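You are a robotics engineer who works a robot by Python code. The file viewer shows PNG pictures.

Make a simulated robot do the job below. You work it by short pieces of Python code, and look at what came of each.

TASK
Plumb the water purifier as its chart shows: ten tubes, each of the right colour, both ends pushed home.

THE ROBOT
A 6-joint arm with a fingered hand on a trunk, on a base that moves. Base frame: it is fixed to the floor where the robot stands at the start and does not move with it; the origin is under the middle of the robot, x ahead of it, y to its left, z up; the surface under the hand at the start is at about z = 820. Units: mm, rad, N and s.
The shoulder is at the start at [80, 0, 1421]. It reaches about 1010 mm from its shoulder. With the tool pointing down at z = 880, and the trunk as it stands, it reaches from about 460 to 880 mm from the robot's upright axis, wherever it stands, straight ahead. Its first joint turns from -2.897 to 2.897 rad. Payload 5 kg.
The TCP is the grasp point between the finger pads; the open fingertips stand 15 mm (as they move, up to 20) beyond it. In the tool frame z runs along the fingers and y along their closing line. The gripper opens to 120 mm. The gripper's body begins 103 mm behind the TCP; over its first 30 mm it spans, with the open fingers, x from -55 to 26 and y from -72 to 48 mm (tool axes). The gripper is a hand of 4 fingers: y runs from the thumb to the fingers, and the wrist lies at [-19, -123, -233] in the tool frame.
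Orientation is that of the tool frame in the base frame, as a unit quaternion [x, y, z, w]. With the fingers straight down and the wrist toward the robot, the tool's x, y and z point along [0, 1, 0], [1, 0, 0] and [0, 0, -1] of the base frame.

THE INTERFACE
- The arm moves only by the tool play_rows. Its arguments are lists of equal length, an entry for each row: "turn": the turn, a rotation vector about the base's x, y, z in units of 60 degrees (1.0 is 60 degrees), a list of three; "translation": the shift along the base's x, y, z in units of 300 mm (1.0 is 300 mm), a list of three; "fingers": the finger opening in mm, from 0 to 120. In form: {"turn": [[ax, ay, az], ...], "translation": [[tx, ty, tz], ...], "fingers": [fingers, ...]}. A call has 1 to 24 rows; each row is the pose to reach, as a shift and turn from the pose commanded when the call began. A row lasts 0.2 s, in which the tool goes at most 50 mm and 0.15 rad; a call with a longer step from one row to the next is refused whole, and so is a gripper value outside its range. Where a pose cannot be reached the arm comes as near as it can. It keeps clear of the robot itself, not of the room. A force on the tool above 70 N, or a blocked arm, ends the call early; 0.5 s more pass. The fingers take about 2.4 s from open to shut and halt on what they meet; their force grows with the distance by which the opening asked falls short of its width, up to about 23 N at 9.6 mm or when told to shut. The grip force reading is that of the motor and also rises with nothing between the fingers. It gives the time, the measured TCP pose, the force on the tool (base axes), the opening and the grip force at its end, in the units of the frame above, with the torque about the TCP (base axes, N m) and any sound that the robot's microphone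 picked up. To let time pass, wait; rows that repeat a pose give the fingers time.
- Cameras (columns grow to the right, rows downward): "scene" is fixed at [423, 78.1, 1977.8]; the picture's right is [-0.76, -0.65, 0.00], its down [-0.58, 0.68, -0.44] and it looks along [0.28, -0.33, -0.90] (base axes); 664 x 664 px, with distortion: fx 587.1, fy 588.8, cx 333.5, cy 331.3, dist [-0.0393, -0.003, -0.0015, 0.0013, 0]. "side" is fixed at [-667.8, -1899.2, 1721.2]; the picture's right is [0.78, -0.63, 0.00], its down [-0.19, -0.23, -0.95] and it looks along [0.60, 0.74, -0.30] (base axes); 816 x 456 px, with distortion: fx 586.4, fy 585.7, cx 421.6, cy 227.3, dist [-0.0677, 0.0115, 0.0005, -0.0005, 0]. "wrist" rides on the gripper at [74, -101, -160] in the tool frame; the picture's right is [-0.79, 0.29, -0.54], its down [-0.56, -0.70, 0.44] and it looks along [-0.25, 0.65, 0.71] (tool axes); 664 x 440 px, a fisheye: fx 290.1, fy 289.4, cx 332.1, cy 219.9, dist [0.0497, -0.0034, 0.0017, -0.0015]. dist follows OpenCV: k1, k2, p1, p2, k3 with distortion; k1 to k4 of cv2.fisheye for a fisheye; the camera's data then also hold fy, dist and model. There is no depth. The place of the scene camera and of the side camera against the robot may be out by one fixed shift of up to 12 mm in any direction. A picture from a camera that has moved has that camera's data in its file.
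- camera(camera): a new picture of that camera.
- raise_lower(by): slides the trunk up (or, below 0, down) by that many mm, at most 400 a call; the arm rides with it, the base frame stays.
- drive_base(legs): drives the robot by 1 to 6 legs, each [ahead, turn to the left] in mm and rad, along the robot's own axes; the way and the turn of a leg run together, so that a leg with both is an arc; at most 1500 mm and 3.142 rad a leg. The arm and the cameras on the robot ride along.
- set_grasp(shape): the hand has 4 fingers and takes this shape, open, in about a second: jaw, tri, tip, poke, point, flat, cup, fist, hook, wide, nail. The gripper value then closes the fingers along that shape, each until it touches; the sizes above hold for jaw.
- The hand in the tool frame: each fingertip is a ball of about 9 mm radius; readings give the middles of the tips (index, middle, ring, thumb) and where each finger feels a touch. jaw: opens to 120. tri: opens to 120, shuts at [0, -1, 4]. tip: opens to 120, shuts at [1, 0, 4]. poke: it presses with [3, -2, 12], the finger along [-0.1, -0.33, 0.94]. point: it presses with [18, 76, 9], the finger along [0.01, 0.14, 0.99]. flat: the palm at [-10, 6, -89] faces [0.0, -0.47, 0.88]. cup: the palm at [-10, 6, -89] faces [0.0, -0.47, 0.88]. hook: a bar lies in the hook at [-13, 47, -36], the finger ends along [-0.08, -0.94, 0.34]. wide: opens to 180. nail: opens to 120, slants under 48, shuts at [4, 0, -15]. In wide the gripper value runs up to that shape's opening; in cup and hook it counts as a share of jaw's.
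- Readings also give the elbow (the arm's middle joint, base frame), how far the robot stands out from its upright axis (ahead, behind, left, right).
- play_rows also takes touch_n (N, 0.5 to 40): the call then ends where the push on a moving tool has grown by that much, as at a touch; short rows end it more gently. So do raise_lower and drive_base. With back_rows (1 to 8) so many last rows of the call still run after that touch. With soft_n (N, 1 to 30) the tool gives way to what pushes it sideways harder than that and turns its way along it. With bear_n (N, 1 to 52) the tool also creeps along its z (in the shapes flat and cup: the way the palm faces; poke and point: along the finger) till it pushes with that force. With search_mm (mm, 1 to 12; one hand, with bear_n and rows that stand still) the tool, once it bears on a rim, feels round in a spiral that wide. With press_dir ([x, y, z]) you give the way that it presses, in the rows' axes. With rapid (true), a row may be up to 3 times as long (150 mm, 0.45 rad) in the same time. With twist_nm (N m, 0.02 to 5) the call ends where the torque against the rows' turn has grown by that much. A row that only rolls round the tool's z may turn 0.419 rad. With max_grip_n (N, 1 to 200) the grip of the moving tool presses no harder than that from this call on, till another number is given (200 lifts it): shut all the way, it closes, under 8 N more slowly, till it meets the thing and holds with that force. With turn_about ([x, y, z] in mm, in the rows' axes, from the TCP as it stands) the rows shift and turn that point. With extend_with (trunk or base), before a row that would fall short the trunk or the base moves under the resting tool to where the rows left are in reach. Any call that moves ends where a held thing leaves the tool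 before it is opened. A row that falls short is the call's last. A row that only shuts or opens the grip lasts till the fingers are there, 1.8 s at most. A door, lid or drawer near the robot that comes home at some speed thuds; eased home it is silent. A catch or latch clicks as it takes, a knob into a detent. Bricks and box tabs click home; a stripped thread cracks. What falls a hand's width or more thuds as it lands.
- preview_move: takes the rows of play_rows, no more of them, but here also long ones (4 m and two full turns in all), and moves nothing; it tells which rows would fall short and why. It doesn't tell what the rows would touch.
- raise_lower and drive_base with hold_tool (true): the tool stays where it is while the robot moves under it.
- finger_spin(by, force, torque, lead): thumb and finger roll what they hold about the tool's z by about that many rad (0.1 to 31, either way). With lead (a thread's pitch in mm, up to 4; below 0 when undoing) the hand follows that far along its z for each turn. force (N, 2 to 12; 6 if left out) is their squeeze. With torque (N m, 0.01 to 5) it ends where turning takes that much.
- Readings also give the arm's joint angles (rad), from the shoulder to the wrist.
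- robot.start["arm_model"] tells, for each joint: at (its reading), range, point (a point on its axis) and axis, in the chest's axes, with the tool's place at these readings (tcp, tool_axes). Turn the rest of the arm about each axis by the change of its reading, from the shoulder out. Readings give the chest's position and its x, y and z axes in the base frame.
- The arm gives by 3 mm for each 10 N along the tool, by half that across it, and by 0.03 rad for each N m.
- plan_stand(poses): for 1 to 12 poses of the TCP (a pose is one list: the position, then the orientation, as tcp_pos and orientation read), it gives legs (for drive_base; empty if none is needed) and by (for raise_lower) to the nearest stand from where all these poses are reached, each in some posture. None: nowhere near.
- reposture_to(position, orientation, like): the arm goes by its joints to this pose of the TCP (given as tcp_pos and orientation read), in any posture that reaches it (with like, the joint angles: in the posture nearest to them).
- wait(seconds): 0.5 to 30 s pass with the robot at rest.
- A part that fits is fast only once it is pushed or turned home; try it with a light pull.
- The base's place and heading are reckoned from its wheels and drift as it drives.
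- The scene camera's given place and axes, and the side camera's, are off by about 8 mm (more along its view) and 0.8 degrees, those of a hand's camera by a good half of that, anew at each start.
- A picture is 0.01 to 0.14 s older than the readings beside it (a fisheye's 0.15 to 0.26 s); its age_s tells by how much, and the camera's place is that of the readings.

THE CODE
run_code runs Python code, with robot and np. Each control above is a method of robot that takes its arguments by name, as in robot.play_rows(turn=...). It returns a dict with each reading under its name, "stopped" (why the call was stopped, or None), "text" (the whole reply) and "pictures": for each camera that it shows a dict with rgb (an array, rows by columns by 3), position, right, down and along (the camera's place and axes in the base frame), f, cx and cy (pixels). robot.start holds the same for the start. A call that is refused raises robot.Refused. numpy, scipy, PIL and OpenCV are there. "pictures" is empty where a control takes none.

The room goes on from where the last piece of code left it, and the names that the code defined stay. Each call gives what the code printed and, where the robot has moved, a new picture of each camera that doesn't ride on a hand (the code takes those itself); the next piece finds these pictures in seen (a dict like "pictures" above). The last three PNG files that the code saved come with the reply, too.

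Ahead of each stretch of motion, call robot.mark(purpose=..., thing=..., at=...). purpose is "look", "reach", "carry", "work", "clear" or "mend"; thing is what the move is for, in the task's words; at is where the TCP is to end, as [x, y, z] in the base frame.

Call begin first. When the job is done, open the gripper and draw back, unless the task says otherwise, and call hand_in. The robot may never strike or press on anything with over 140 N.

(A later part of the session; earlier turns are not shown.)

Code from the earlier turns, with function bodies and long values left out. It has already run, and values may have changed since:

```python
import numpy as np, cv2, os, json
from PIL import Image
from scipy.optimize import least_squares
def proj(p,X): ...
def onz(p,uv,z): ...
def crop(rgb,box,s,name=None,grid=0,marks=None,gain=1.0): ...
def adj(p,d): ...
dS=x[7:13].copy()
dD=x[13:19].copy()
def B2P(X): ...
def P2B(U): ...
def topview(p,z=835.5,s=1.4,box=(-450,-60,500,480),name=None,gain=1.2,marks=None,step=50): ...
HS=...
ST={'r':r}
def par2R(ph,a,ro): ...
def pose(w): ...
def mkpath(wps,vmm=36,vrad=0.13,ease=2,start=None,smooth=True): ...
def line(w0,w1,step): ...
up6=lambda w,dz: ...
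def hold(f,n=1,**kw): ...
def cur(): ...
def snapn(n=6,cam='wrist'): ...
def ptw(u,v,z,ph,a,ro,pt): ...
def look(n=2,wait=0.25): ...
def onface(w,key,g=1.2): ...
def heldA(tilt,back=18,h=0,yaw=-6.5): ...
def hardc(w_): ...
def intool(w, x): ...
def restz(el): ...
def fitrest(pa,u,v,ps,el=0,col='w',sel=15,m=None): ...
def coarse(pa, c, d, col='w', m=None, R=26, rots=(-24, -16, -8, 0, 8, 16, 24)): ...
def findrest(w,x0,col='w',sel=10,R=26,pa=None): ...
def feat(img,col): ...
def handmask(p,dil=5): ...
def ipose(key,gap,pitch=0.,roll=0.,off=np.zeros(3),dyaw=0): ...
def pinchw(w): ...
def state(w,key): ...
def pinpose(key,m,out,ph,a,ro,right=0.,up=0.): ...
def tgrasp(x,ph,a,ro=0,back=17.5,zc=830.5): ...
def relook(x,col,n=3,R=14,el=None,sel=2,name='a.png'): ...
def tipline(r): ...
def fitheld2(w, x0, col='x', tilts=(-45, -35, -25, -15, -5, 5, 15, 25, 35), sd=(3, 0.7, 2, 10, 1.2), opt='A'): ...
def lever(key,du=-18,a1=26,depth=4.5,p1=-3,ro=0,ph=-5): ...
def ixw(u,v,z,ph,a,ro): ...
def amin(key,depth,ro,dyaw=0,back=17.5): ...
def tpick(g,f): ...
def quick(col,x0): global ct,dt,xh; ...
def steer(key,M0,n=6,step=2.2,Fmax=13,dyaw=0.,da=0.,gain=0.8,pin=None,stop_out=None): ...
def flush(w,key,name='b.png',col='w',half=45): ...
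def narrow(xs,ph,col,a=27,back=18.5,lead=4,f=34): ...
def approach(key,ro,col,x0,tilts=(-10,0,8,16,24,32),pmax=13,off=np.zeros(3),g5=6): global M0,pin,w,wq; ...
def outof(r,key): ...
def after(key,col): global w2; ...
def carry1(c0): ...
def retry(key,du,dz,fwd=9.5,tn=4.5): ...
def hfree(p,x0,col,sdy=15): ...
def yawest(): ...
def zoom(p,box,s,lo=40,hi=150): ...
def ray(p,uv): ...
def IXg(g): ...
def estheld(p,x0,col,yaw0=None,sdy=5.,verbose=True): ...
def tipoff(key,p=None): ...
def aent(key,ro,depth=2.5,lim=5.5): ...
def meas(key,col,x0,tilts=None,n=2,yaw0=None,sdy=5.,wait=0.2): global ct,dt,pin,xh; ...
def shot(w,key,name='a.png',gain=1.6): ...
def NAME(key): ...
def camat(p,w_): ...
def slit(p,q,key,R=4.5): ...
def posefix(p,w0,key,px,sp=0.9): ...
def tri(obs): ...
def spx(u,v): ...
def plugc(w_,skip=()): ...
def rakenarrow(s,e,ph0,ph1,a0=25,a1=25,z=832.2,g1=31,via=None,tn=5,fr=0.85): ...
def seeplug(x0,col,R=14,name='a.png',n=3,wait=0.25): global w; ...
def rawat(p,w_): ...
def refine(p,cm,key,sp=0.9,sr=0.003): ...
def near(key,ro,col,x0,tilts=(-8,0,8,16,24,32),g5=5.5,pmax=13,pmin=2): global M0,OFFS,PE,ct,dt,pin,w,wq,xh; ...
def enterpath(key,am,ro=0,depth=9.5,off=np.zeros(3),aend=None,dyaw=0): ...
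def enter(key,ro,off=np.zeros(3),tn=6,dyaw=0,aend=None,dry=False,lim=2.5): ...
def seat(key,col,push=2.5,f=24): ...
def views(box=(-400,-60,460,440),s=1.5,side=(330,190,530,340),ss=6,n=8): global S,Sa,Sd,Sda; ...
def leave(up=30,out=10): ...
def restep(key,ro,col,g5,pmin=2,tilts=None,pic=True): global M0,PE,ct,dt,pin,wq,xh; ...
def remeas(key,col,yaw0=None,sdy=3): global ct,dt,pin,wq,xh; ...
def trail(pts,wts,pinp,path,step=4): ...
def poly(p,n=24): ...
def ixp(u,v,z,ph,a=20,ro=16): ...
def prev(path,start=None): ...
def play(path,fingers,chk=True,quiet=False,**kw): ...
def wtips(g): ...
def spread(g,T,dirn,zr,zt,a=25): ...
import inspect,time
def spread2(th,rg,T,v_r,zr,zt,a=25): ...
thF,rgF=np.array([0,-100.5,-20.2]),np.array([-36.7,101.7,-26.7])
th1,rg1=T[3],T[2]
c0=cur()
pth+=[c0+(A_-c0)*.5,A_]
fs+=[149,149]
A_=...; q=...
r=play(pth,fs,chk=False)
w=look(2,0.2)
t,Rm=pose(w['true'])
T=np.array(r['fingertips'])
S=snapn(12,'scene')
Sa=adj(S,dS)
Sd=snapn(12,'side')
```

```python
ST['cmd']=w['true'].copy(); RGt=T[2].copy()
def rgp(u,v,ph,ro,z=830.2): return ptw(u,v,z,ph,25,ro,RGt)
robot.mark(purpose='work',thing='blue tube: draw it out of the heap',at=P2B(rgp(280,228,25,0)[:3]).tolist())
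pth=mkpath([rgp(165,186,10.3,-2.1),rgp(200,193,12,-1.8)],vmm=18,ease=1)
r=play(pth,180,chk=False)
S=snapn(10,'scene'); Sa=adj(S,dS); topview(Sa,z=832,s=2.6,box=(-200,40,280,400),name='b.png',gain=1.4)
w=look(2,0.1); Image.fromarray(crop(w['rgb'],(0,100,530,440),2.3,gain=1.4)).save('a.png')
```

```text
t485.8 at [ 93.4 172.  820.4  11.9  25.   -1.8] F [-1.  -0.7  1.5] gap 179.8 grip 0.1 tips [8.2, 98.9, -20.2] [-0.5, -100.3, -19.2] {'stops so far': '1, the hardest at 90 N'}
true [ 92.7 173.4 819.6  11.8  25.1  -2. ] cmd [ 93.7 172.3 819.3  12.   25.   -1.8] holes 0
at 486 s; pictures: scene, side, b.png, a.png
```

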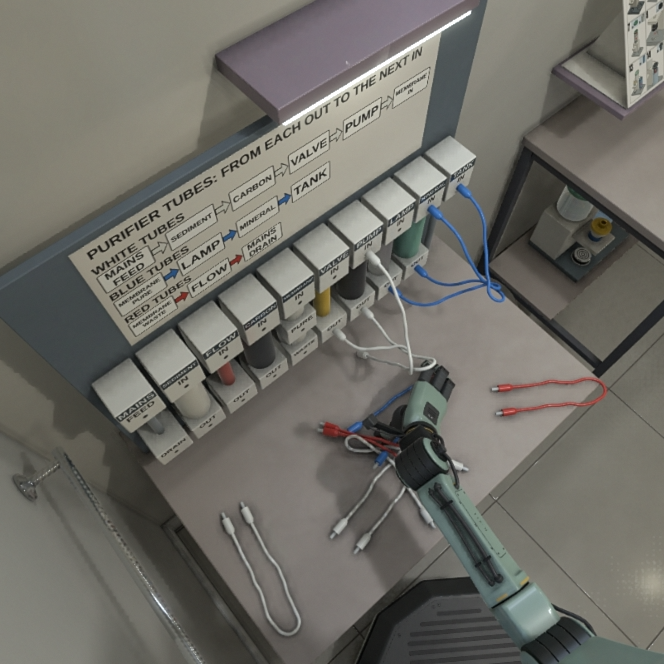

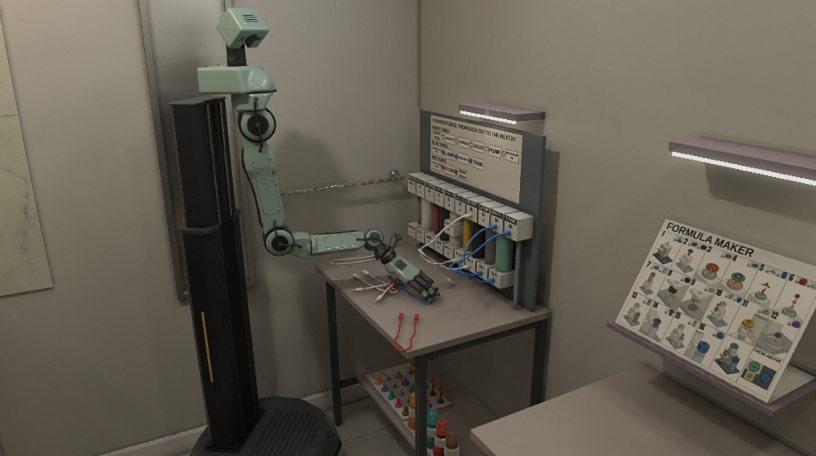

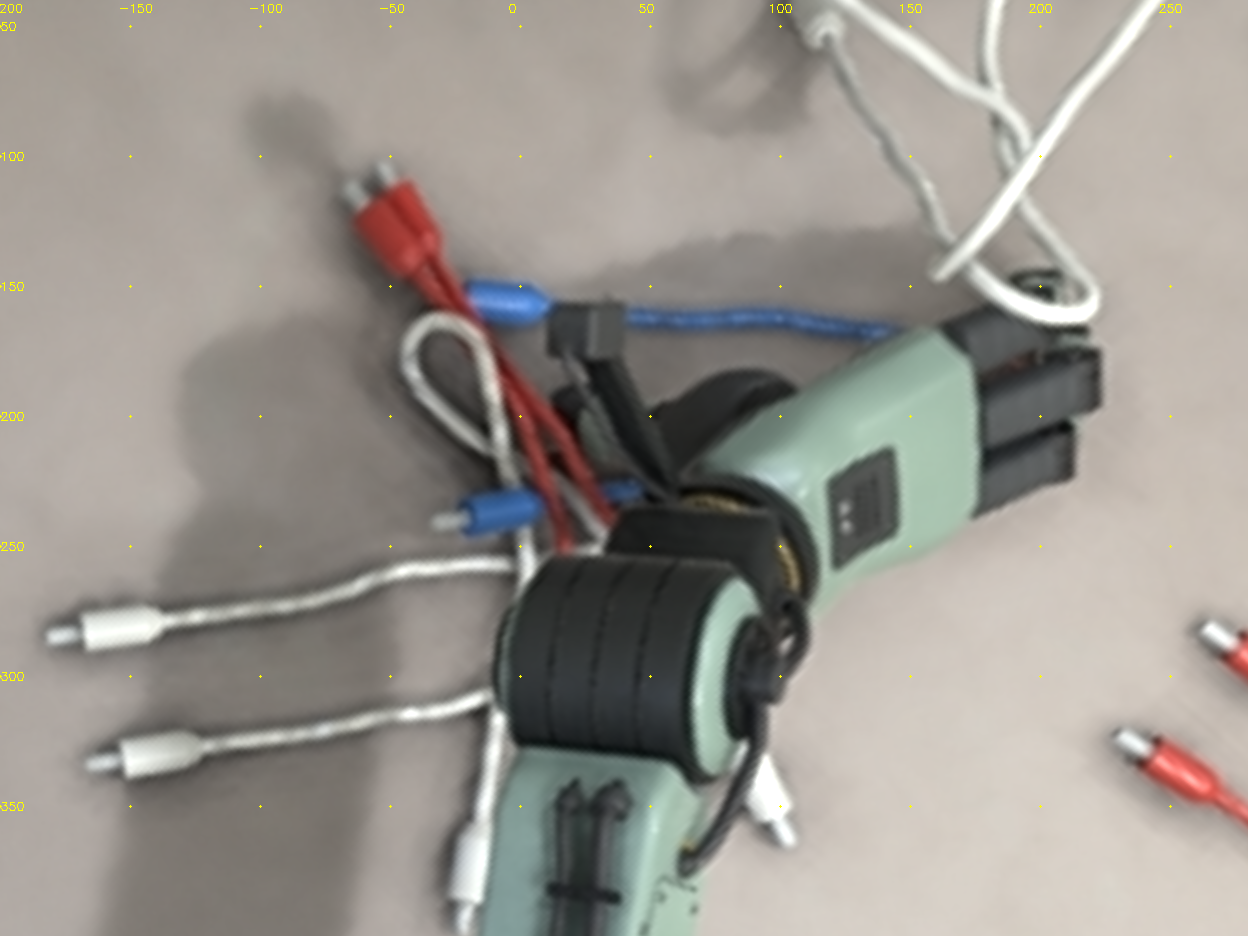

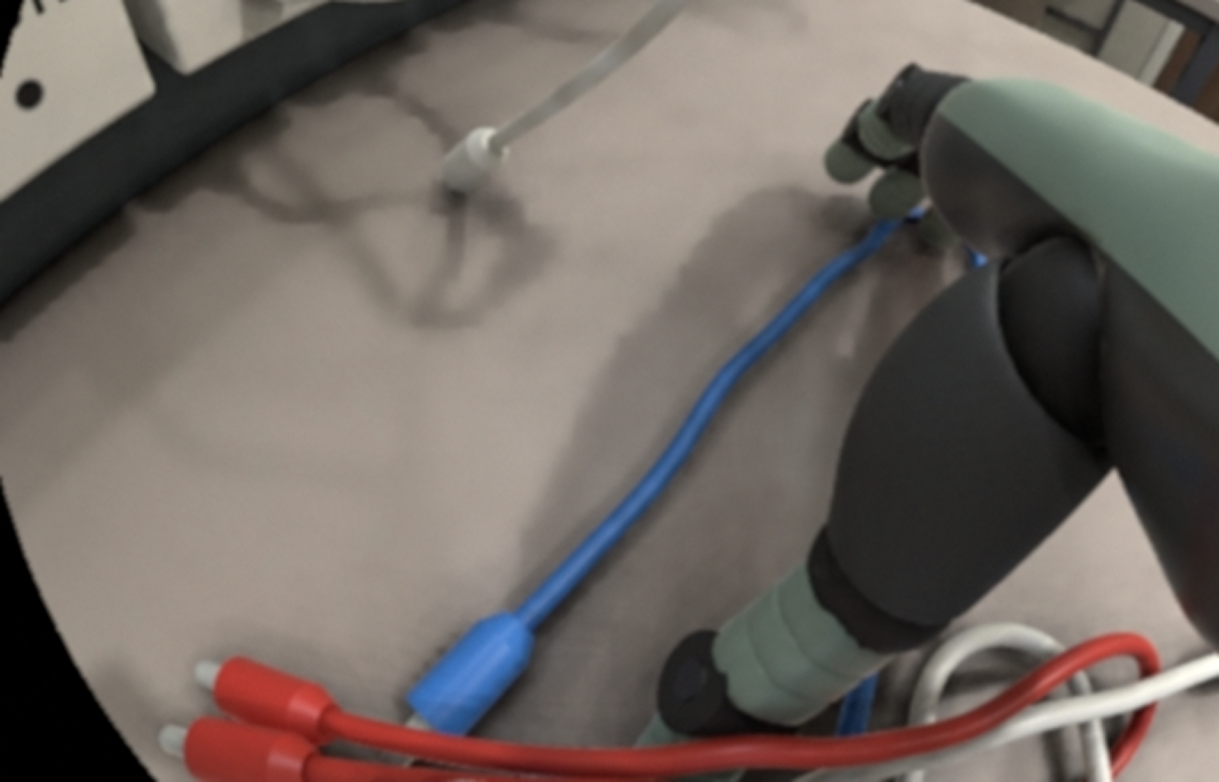

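```python
S=snapn(24,'scene'); Sa=adj(S,dS); topview(Sa,z=835,s=7,box=(-70,150,80,290),name='b.png',gain=1.6,step=25)
Sd=snapn(24,'side'); Sda=adj(Sd,dD); im=crop(Sd['rgb'],(355,260,435,310),14,gain=1.6); Image.fromarray(im).save('c.png')
t,Rm=pose(w['true']); T=np.array(w['r']['fingertips']); print([B2P(t+Rm@x).round(1) for x in T])
for q in [(-34,240,835),(8,235,835),(25,232,835),(0,200,831)]: print(q,((proj(Sda,P2B(q))[0]-[355,260]+.5)*14).round(0))
w=look(6,0.1); Image.fromarray(crop(w['rgb'],(200,300,600,440),3.2,gain=2.0)).save('a.png')
```

```text
[array([188.9, 154.4, 844.7]), array([193.5, 173.2, 833.5]), array([198.4, 194.8, 828. ]), array([ -4.3, 202.5, 833.3])]
(-34, 240, 835) [469. 272.]
(8, 235, 835) [554. 322.]
(25, 232, 835) [593. 341.]
(0, 200, 831) [655. 300.]
true [ 92.7 173.4 819.6  11.8  25.1  -2. ] cmd [ 93.7 172.3 819.3  12.   25.   -1.8] holes 0
at 486 s; pictures: b.png, c.png, a.png
```

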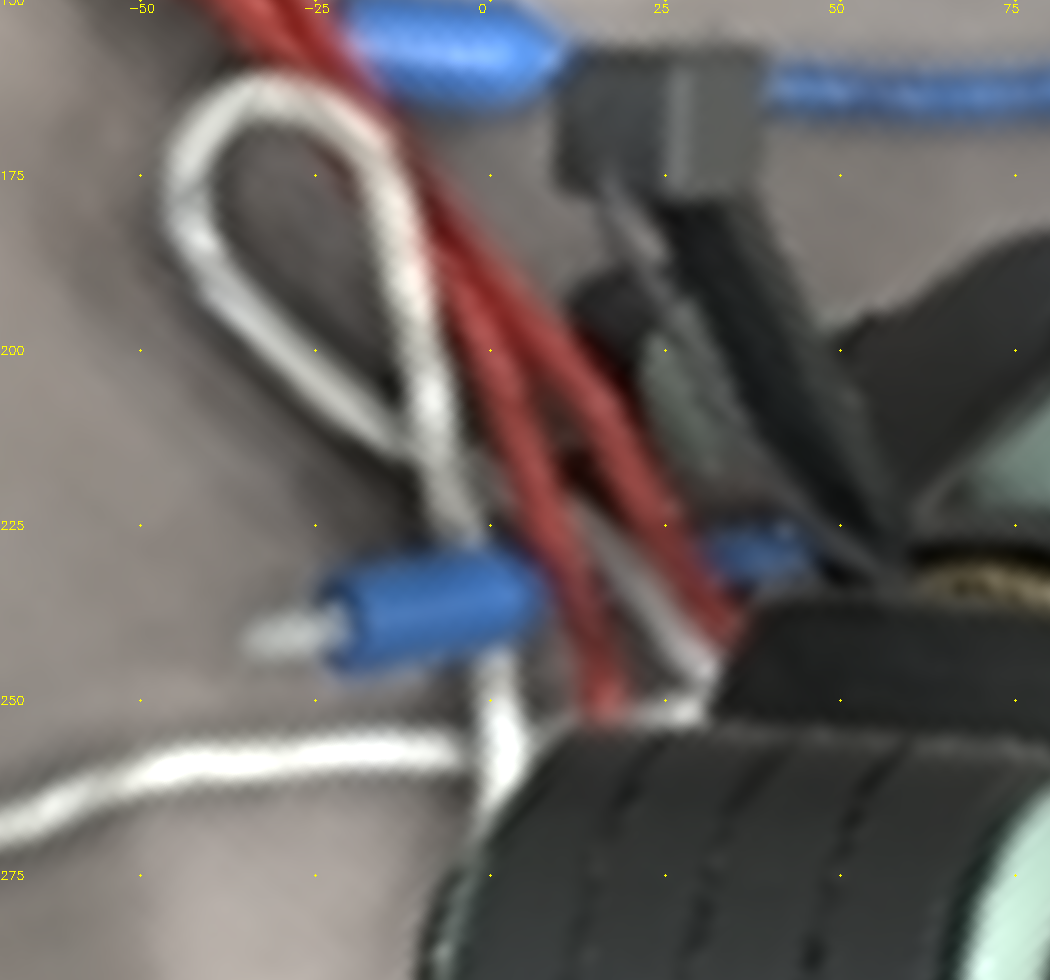

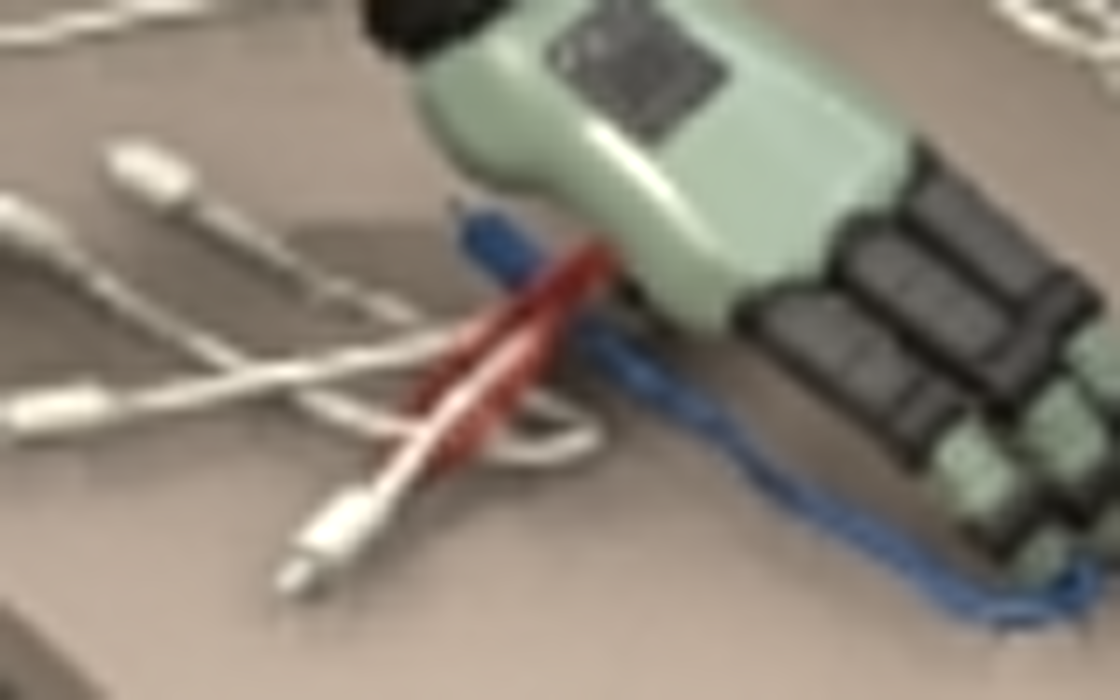

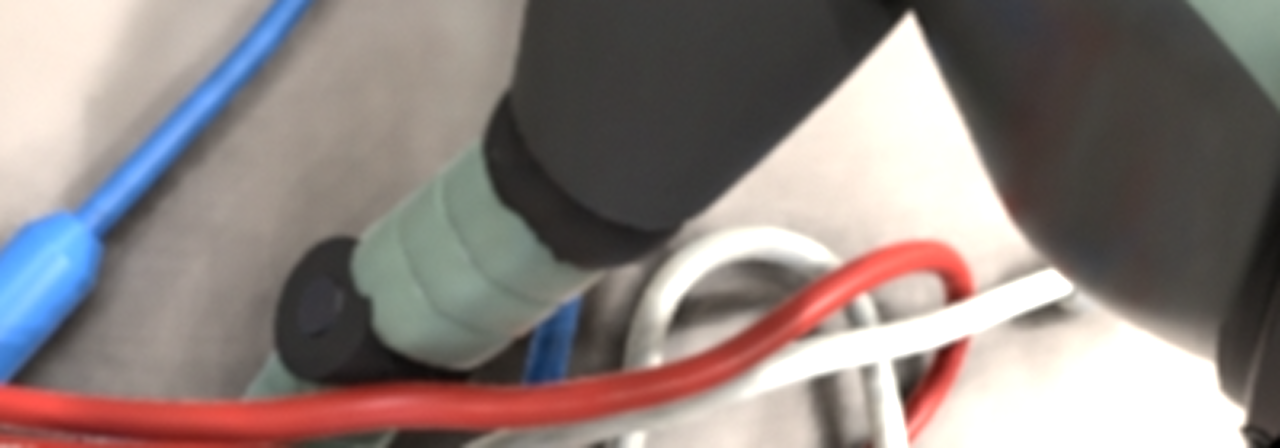

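```python
def dens(Pl,st=4):
    Pl=np.array(Pl,float); return np.vstack([np.linspace(a,b,int(np.linalg.norm(b-a)/st)+2) for a,b in zip(Pl[:-1],Pl[1:])])
LOOPS={'W1':dens([(157,30,1108),(150,90,1085),(125,150,1030),(102,179,987),(125,150,945),(150,110,915),(100,60,905),(80,30,908)]),
       'W2':dens([(157,30,908),(152,100,920),(165,170,960),(145,192,982),(115,160,950),(112,80,870),(110,40,835)]),
       'B':dens([(311,30,1105),(340,120,1030),(360,170,950),(320,120,905),(240,50,905),(234,20,909)]+[(311,30,905),(360,170,950),(388,30,1105)])}
def loopc(w_,n=23):
    p,R=pose(w_); U=B2P(p+HS[:n,:3]@R.T); best=(999,)
    for k,L_ in LOOPS.items():
        d=np.linalg.norm(U[:,None]-L_[None],axis=2).min(1)-HS[:n,3]-2.8
        if d.min()<best[0]: best=(round(float(d.min())),k,int(d.argmin()))
    return best
def wtips(g):
    G_=[0,46.7,85.5,121.7,150,180]
    th=np.array([0,np.interp(g,G_,[-10,-33,-52.6,-71,-84.9,-100.4]),np.interp(g,G_,[4,3.7,2.8,2.3,-6.5,-19.7])])
    rg=np.array([-35.7,np.interp(g,G_,[9.5,31.5,51,70.5,83,100]),np.interp(g,G_,[0.5,0.8,0.5,0.2,-7.8,-24.9])])
    return th,rg
def spread3(g,Rg,vt,zr,zt,a=25):
    th,rg=wtips(g)
    def f(x):
        w_=ptw(Rg[0],Rg[1],zr,x[0],a,x[1],rg); t,R=pose(w_); q=B2P(t+R@th); return [q[1]-vt,q[2]-zt]
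    x=least_squares(f,[12,-4]).x; w_=ptw(Rg[0],Rg[1],zr,x[0],a,x[1],rg); t,R=pose(w_); return w_,B2P(t+R@th)
pth=[];fs=[]
for i,g in enumerate(np.linspace(171,99,9)):
    A_,q=spread3(g,(196-min(i,3),195),202+i*0.6,832.3,832.3); pth.append(A_); fs.append(float(g)); print(g,A_.round(1),q.round(1),loopc(A_))
robot.mark(purpose='mend',thing='blue tube: slide thumb out from under the heap',at=P2B(pth[-1][:3]).tolist())
r=play(pth+[pth[-1]],fs+[fs[-1]],chk=False)
S=snapn(10,'scene'); Sa=adj(S,dS); topview(Sa,z=830,s=3,box=(-150,80,250,410),name='b.png',gain=1.5)
w=look(3,0.1); Image.fromarray(crop(w['rgb'],(100,140,600,440),2.5,gain=1.5)).save('a.png')
t,Rm=pose(w['true']); T=np.array(w['r']['fingertips']); print(T,[B2P(t+Rm@x).round(1) for x in T])
Sd=snapn(12,'side'); Sda=adj(Sd,dD); im=crop(Sd['rgb'],(355,260,435,310),14,gain=1.6); Image.fromarray(im).save('c.png')
```

```text
171.0 [ 95.  175.2 823.8  12.2  25.   -3.4] [  2.1 202.  832.3] (35, 'W2', 9)
162.0 [ 99.  177.4 827.9  12.8  25.   -4. ] [ 10.7 202.6 832.3] (33, 'W2', 9)
153.0 [102.9 179.6 832.1  13.6  25.   -4.5] [ 19.4 203.2 832.3] (32, 'W2', 9)
144.0 [106.  181.4 835.   14.5  25.   -4.8] [ 27.  203.8 832.3] (31, 'W2', 9)
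135.0 [109.6 183.  837.4  15.5  25.   -5. ] [ 35.3 204.4 832.3] (30, 'W2', 9)
126.0 [113.3 184.6 839.8  16.6  25.   -5.2] [ 43.5 205.  832.3] (29, 'W2', 9)
117.0 [117.3 185.6 841.   17.9  25.   -5.5] [ 52.2 205.6 832.3] (29, 'W2', 9)
108.0 [121.6 186.1 841.1  19.5  25.   -5.9] [ 61.4 206.2 832.3] (29, 'W2', 9)
99.0 [125.8 186.6 841.2  21.2  25.   -6.3] [ 70.5 206.8 832.3] (28, 'W2', 9)
t488.6 at [125.8 186.6 840.8  21.2  24.6  -5.9] F [-0.1  0.  -0.1] gap 108.1 grip 7.6 tips [7.6, 57.1, 7.2] [-0.1, -63.6, 4.0] {'stops so far': '1, the hardest at 90 N'}
true [123.2 187.1 840.6  21.1  25.1  -5.7] cmd [125.8 186.6 841.2  21.2  25.   -6.3] holes 0
[[  7.6  57.1   7.2]
 [-13.5  59.3   5. ]
 [-34.5  59.1   0.1]
 [ -0.1 -63.6   4. ]] [array([172.9, 157.3, 843. ]), array([182.9, 174.9, 836.3]), array([190.7, 194.5, 831.9]), array([ 63.9, 208.2, 830.6])]
at 489 s; pictures: scene, side, b.png, a.png, c.png
```

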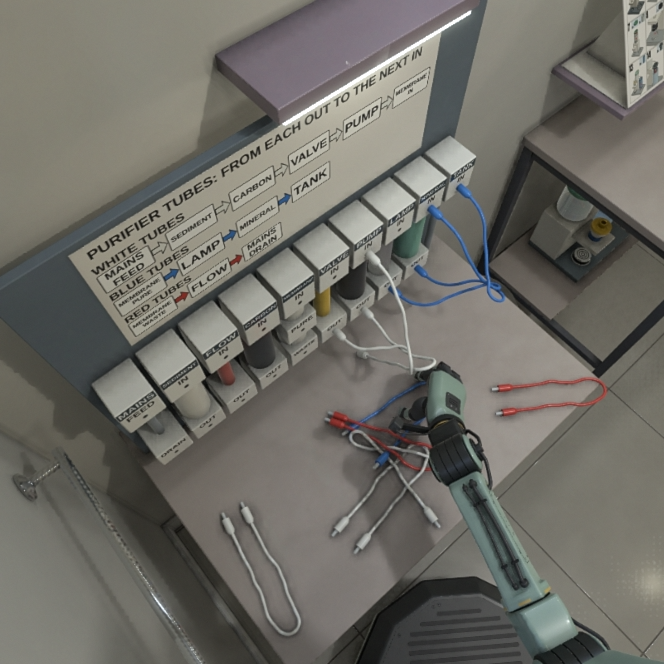

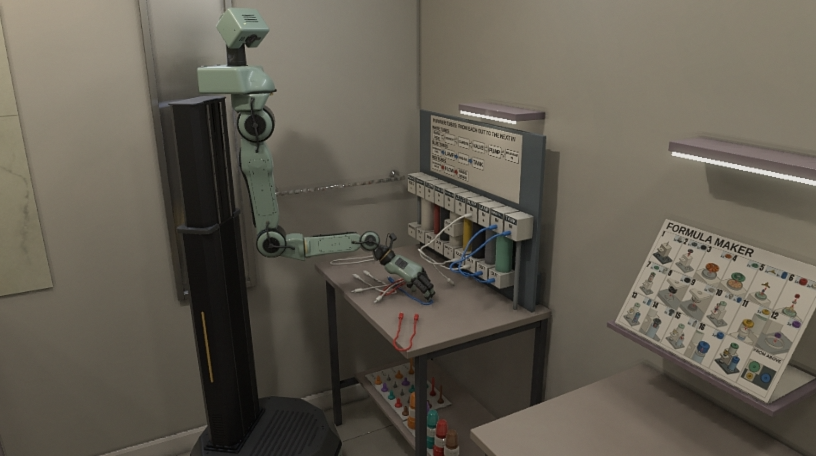

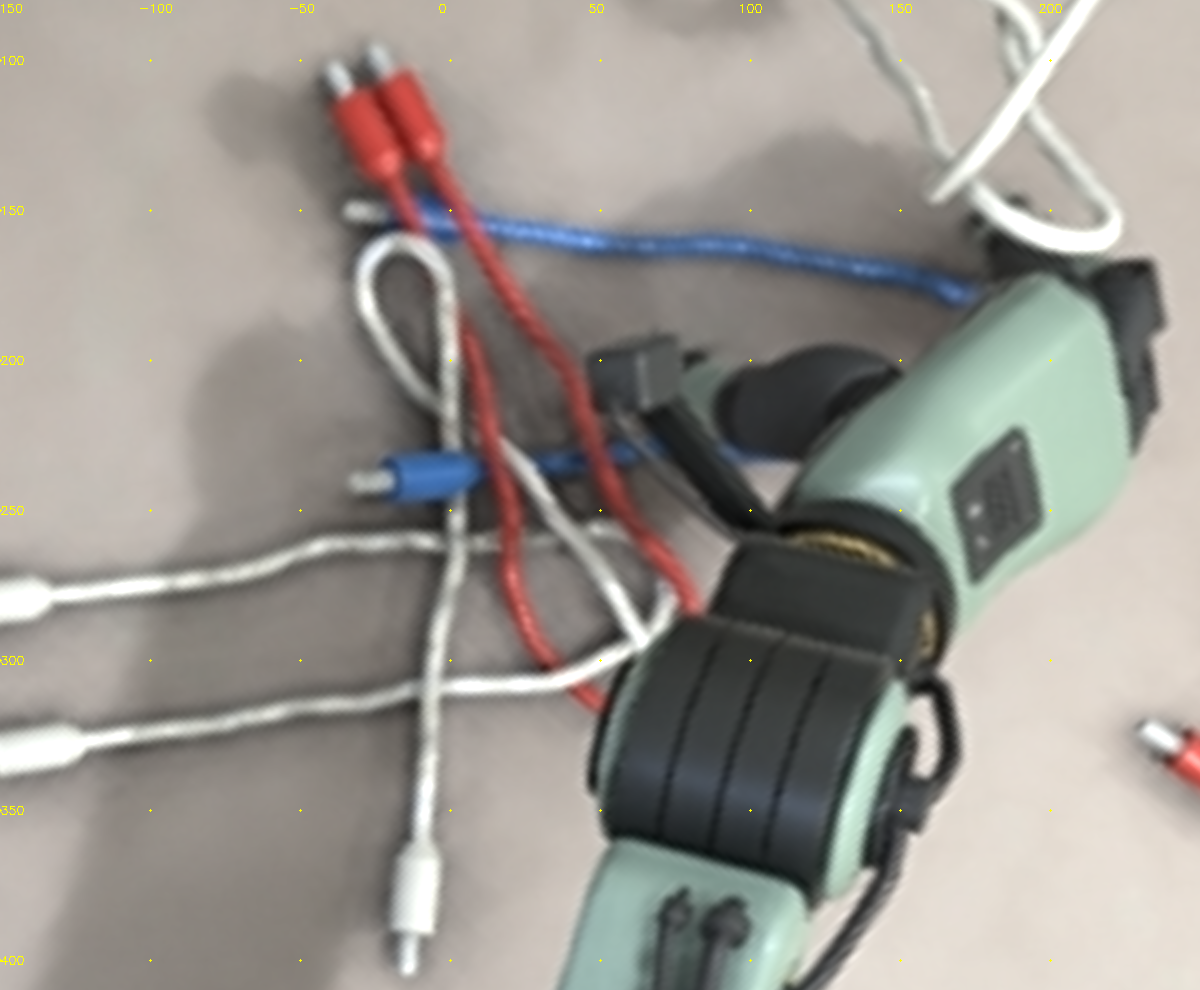

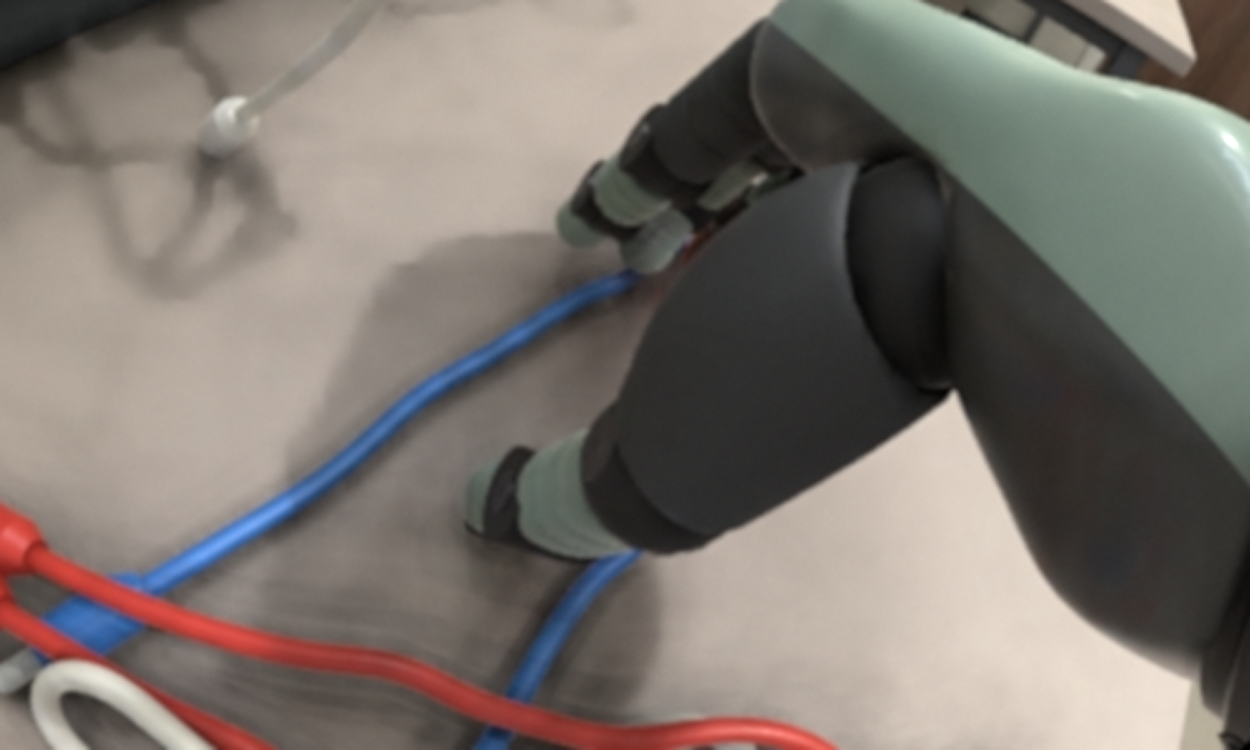

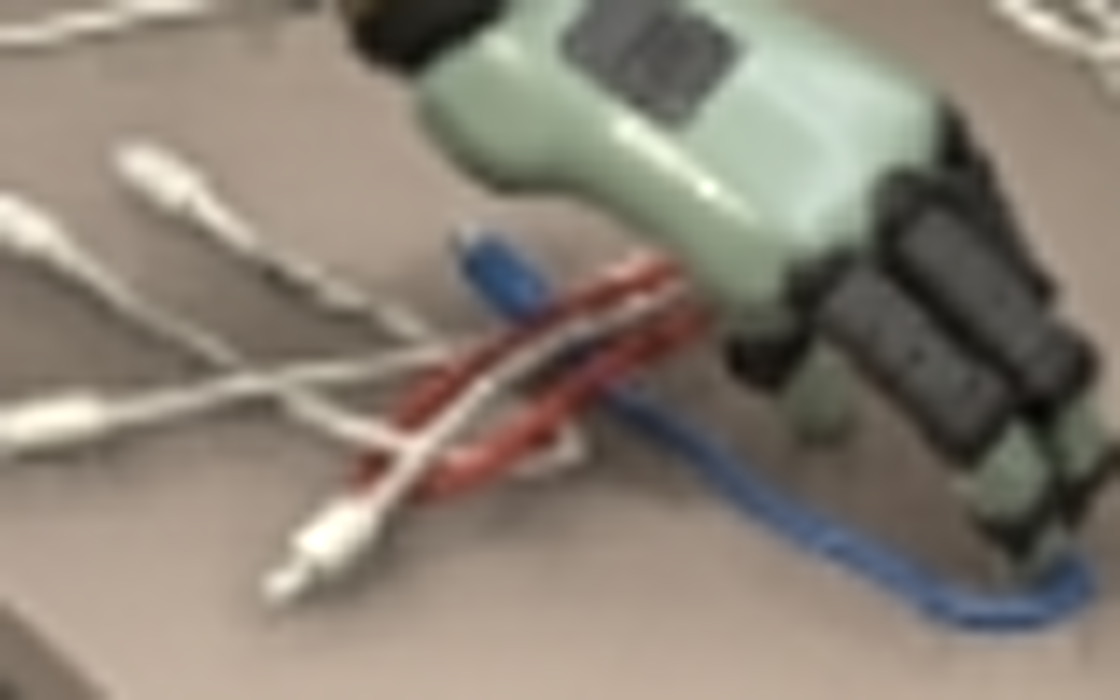

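```python
ST['cmd']=w['true'].copy()
def mdt(g): return np.array([-14.2,9.2+g/2,4.8])
def tht(g): return np.array([0,-9.8-g/2,np.interp(g,[0,47,85,122,150],[3.8,3.7,3.2,2.5,-6.5])])
def pinp(g,Mp,ph,zm,zt,a=5.5):
    f=lambda x:[B2P(pose(ptw(Mp[0],Mp[1],zm,ph,a,x[0],mdt(g)))[0]+par2R(ph,a,x[0])@tht(g))[2]-zt]
    ro=least_squares(f,[-2]).x[0]; w_=ptw(Mp[0],Mp[1],zm,ph,a,ro,mdt(g)); t,R=pose(w_); return w_,B2P(t+R@tht(g))
H,q=pinp(14,(101,231),2,847,846.5); print(H.round(1),q.round(1),loopc(H))
c0=cur(); pth=mkpath([up6(c0,10),up6((c0+H)/2,9),H],vmm=12,vrad=0.06,ease=1); print(len(pth),[loopc(x) for x in pth[::3]])
prev(pth)
robot.mark(purpose='reach',thing='blue tube: pin its leg',at=P2B(H[:3]).tolist())
fs=list(np.maximum(14,99-10*np.arange(1,len(pth)+1)).astype(float))
r=play(pth,fs,chk=False)
if r['finger_gap']>18: r=hold(14,1)
w=look(3,0.2); Image.fromarray(crop(w['rgb'],(200,160,500,420),4,gain=1.5)).save('a.png')
t,Rm=pose(w['true']); T=np.array(w['r']['fingertips']); print(T,[B2P(t+Rm@x).round(1) for x in T])
S=snapn(10,'scene'); Sa=adj(S,dS); topview(Sa,z=824,s=3,box=(-150,80,250,410),name='b.png',gain=1.5)
```

```text
[ 83.9 217.9 851.7   2.    5.5  -5. ] [ 67.4 218.1 846.5] (33, 'W2', 9)
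10 [(25, 'W2', 9), (20, 'W2', 9), (26, 'W2', 9), (33, 'W2', 9)]
every row is in reach
fingertips at the last pose, as now bent (base frame): [[545.0, -345.0, 848.0], [523.0, -349.0, 851.0], [501.0, -355.0, 855.0], [547.0, -264.0, 843.0]]
t491.7 at [ 87.1 217.3 852.7   2.    5.4  -5.2] F [0.1 0.9 0.3] gap 13.5 grip 0.1 tips [8.0, 15.6, 5.6] [-0.5, -17.8, 3.6] {'stops so far': '1, the hardest at 90 N'}
true [ 88.5 215.5 851.1   2.1   5.5  -5.4] cmd [ 83.9 217.9 851.7   2.    5.5  -5. ] holes 0
[[  8.   15.6   5.6]
 [-14.   15.9   4. ]
 [-36.1  17.   -0.1]
 [ -0.5 -17.8   3.6]] [array([104.1, 206.4, 847.8]), array([105.3, 228.4, 847.3]), array([107.1, 250.8, 849.4]), array([ 71.1, 216.3, 845.9])]
at 492 s; pictures: scene, side, a.png, b.png
```

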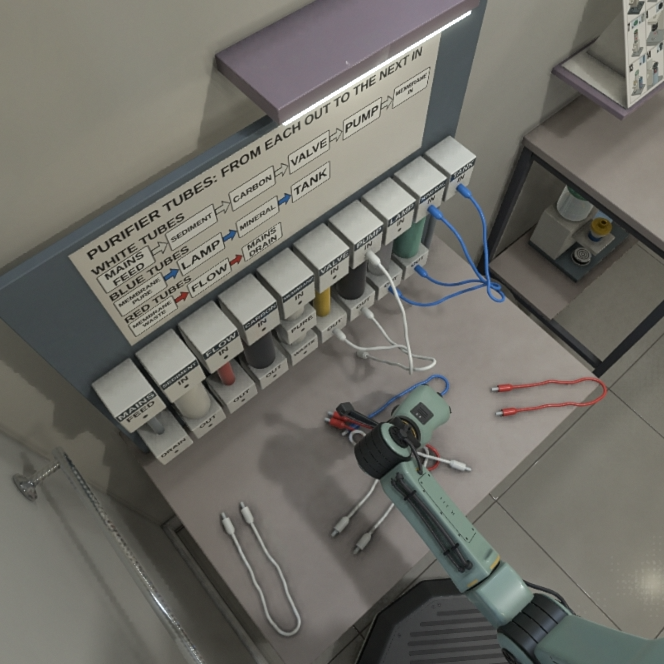

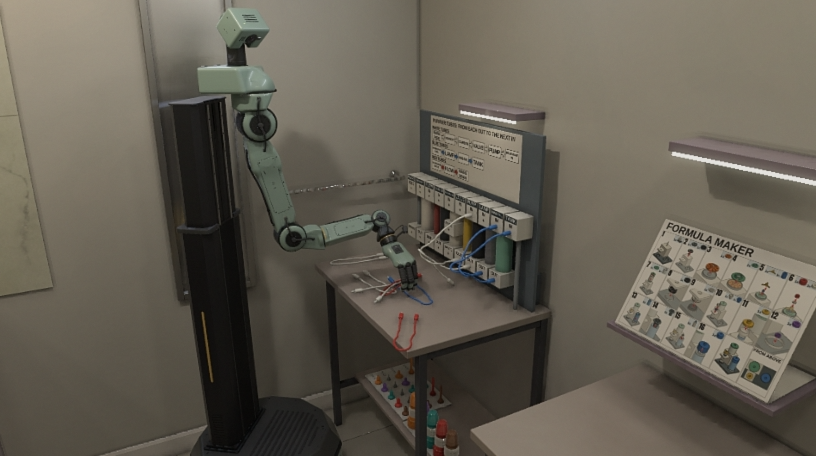

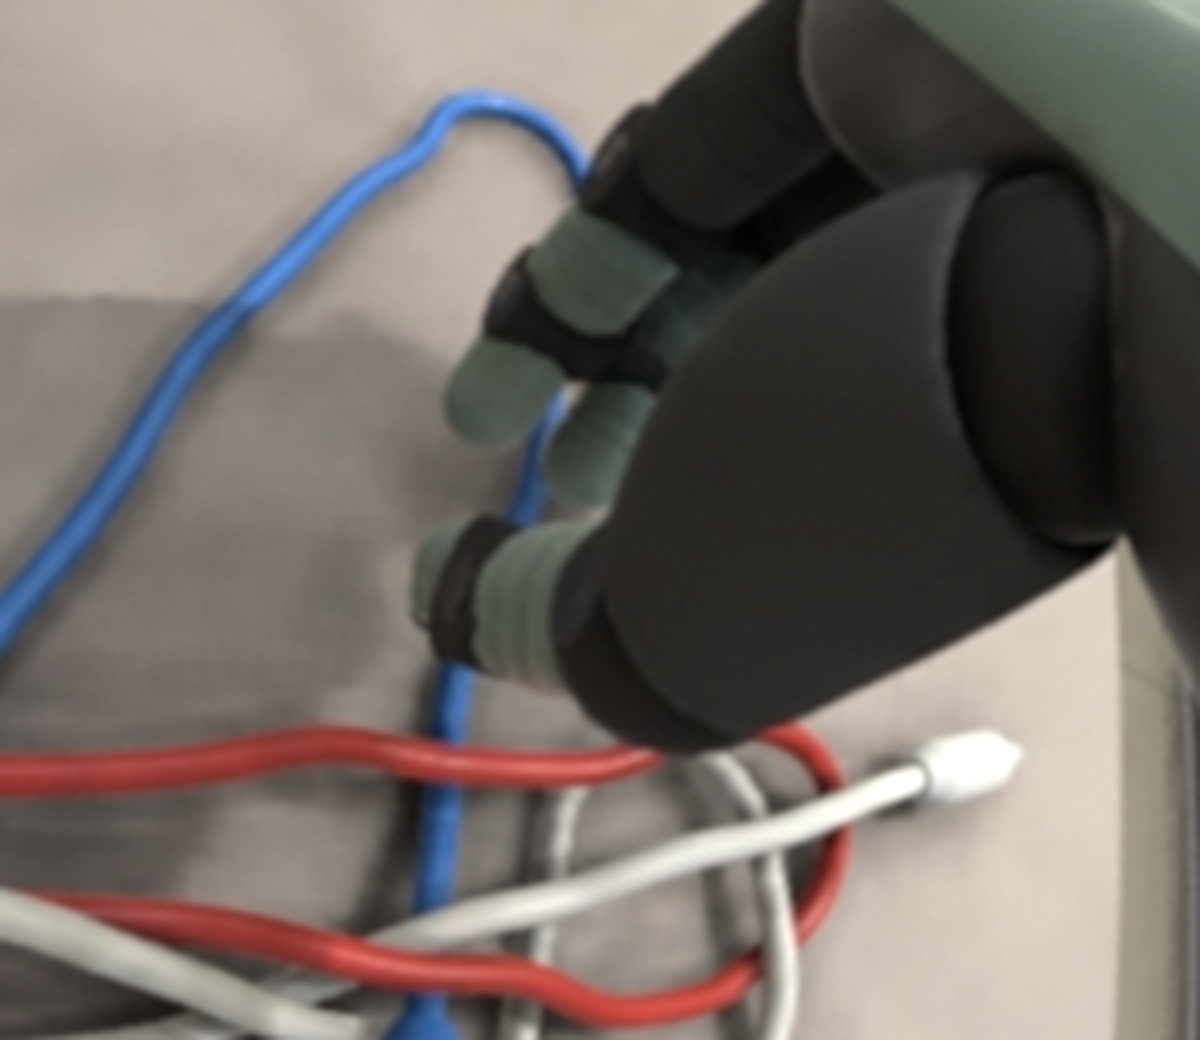

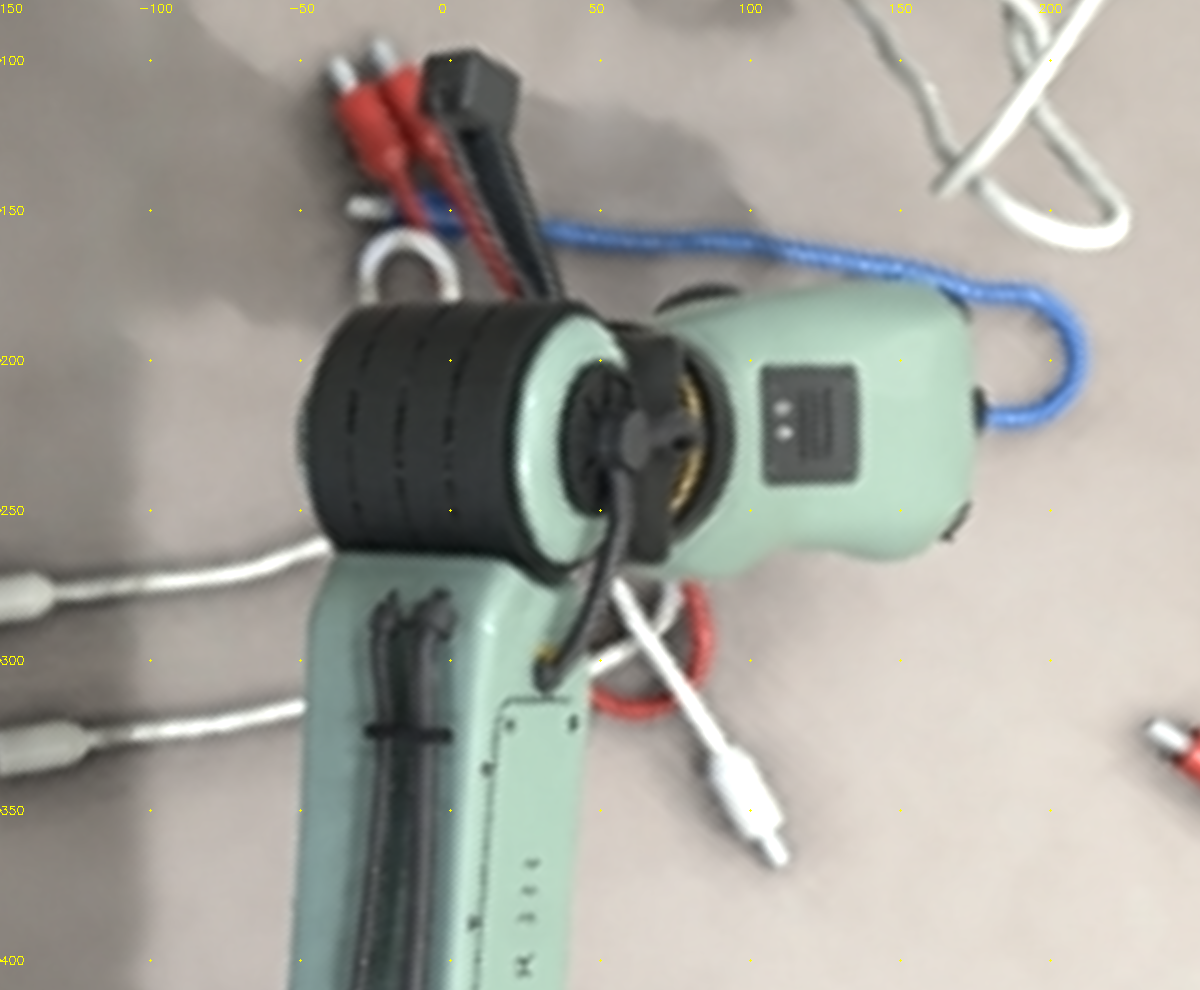

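```python
pa=w['cam']; cpx=lambda q:(np.array(q,float)+.5)/4-.5+[200,160]
for z in (823.5,827): print(z,B2P(onz(pa,cpx([[555,405],[537,450],[524,510],[455,690],[442,820],[432,900],[570,160],[480,103]]),z)).round(1))
print(B2P(onz(pa,cpx([[330,745],[390,757],[450,765]]),836)).round(1))
print([( (proj(pa,t+Rm@x)[0]-[200,160]+.5)*4).round(0) for x in T])
```

```text
823.5 [[132.3 226.8 823.5]
 [119.6 226.4 823.5]
 [105.1 228.  823.5]
 [ 64.1 227.3 823.5]
 [ 41.5 233.  823.5]
 [ 28.1 236.  823.5]
 [203.2 209.  823.5]
 [202.4 182.3 823.5]]
827 [[129.3 225.6 827. ]
 [116.8 225.2 827. ]
 [102.7 226.8 827. ]
 [ 62.5 226.1 827. ]
 [ 40.3 231.7 827. ]
 [ 27.2 234.7 827. ]
 [198.8 208.1 827. ]
 [198.  182.  827. ]]
[[ 39.9 207.4 836. ]
 [ 42.7 216.9 836. ]
 [ 46.1 226.5 836. ]]
[array([488., 401.]), array([591., 460.]), array([698., 507.]), array([472., 587.])]
at 492 s; pictures: none, as the robot has not moved
```

```python
ST['cmd']=w['true'].copy()
Mp=(104,227.7)
D1_,q=pinp(14,Mp,2,838,836.8); D2_=up6(D1_,-7)
robot.mark(purpose='work',thing='blue tube: push the heap off its plug',at=P2B(D2_[:3]).tolist())
r=play(np.r_[line(cur(),D1_,4),line(D1_,D2_,1.2)],14,touch_n=3,chk=False)
ST['cmd']=None; c0=cur(); t,Rm=pose(c0); T=np.array(r['fingertips']); print([B2P(t+Rm@x).round(1) for x in T]); print(c0.round(1))
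```

```text
t494.3 at [ 84.9 216.  840.5   2.2   5.2  -5.9] F [0.4 0.6 3.1] gap 12.2 grip 0.1 tips [8.0, 15.6, 5.6] [-0.5, -17.8, 3.6] STOP stopped in row 9: the force on the tool changed by as much as was asked; the commanded pose now lies on the ro {'stops so far': '1, the hardest at 90 N'}
[array([100.6, 206.9, 837.3]), array([102.3, 229.2, 835.7]), array([103.5, 251.3, 839.1]), array([ 67.6, 216.8, 835. ])]
[ 84.9 216.  840.5   2.2   5.2  -5.9]
at 494 s; pictures: scene, side
```

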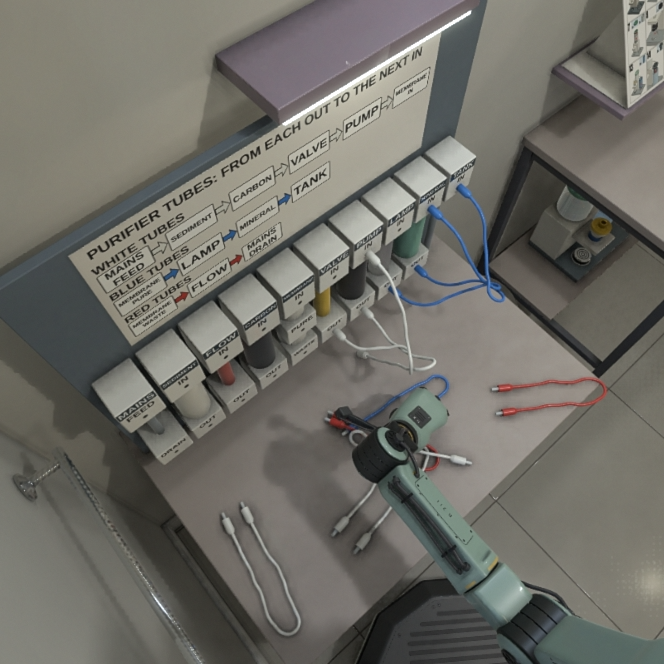

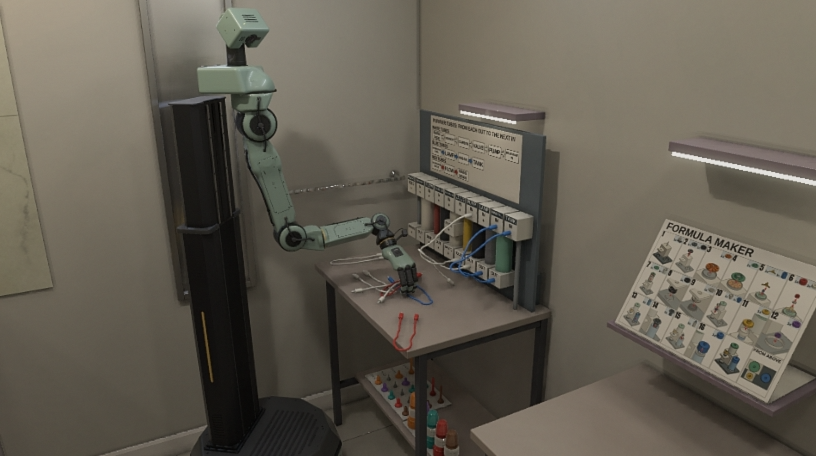

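```python
t,Rm=pose(c0); Mq=B2P(t+Rm@mdt(14)); print(Mq)
pth=[];fs=[]
gl=np.arange(20,129,6.)
for i,g in enumerate(gl):
    A_,q=pinp(g,Mq[:2]+[0.15*i,0],2.2+2*i/len(gl),Mq[2],835-1.5*min(1,i/6),a=5.3); pth.append(A_); fs.append(float(g))
print(np.round(pth,1)[[0,5,-1]],q)
r=play(pth+[pth[-1]]*2,fs+[fs[-1]]*2,chk=False,bear_n=3.5,press_dir=[0,0,-1]); ST['cmd']=None
w=look(3,0.2); Image.fromarray(crop(w['rgb'],(60,120,560,440),2.5,gain=1.5)).save('a.png')
t,Rm=pose(w['true']); T=np.array(w['r']['fingertips']); print(T,[B2P(t+Rm@x).round(1) for x in T])
S=snapn(10,'scene'); Sa=adj(S,dS); topview(Sa,z=828,s=2.6,box=(-220,60,250,410),name='b.png',gain=1.5)
Sd=snapn(12,'side'); Sda=adj(Sd,dD); im=crop(Sd['rgb'],(345,255,435,310),13,gain=1.6); Image.fromarray(im).save('c.png')
```

```text
[102.15 229.05 836.13]
[[ 82.  216.1 840.5   2.2   5.3  -5.1]
 [ 67.7 217.  839.8   2.7   5.3  -4. ]
 [ 30.6 220.6 838.2   4.1   5.3  -3.2]] [-42.84 225.84 833.5 ]
t499.0 at [ 31.3 220.7 835.    3.7   4.9  -3.2] F [-0.4 -0.   1.1] mean [ 0.6 -0.3  0.3] gap 125.6 grip 0.1 tips [7.9, 68.2, 3.8] [0.6, -83.5, -2.9] {'stops so far': '1, the hardest at 90 N'}
true [ 31.8 220.9 835.1   4.    5.   -3.2] cmd [ 31.3 220.7 835.    3.7   4.9  -3.2] holes 0
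[[  7.9  68.2   3.8]
 [-14.   73.5   2.8]
 [-36.1  72.9  -2. ]
 [  0.6 -83.5  -2.9]] [array([ 99.3, 208. , 835.8]), array([106.2, 229.5, 835.2]), array([107. , 251.9, 838.1]), array([-51.6, 226.4, 833.3])]
at 501 s; pictures: scene, side, a.png, b.png, c.png
```

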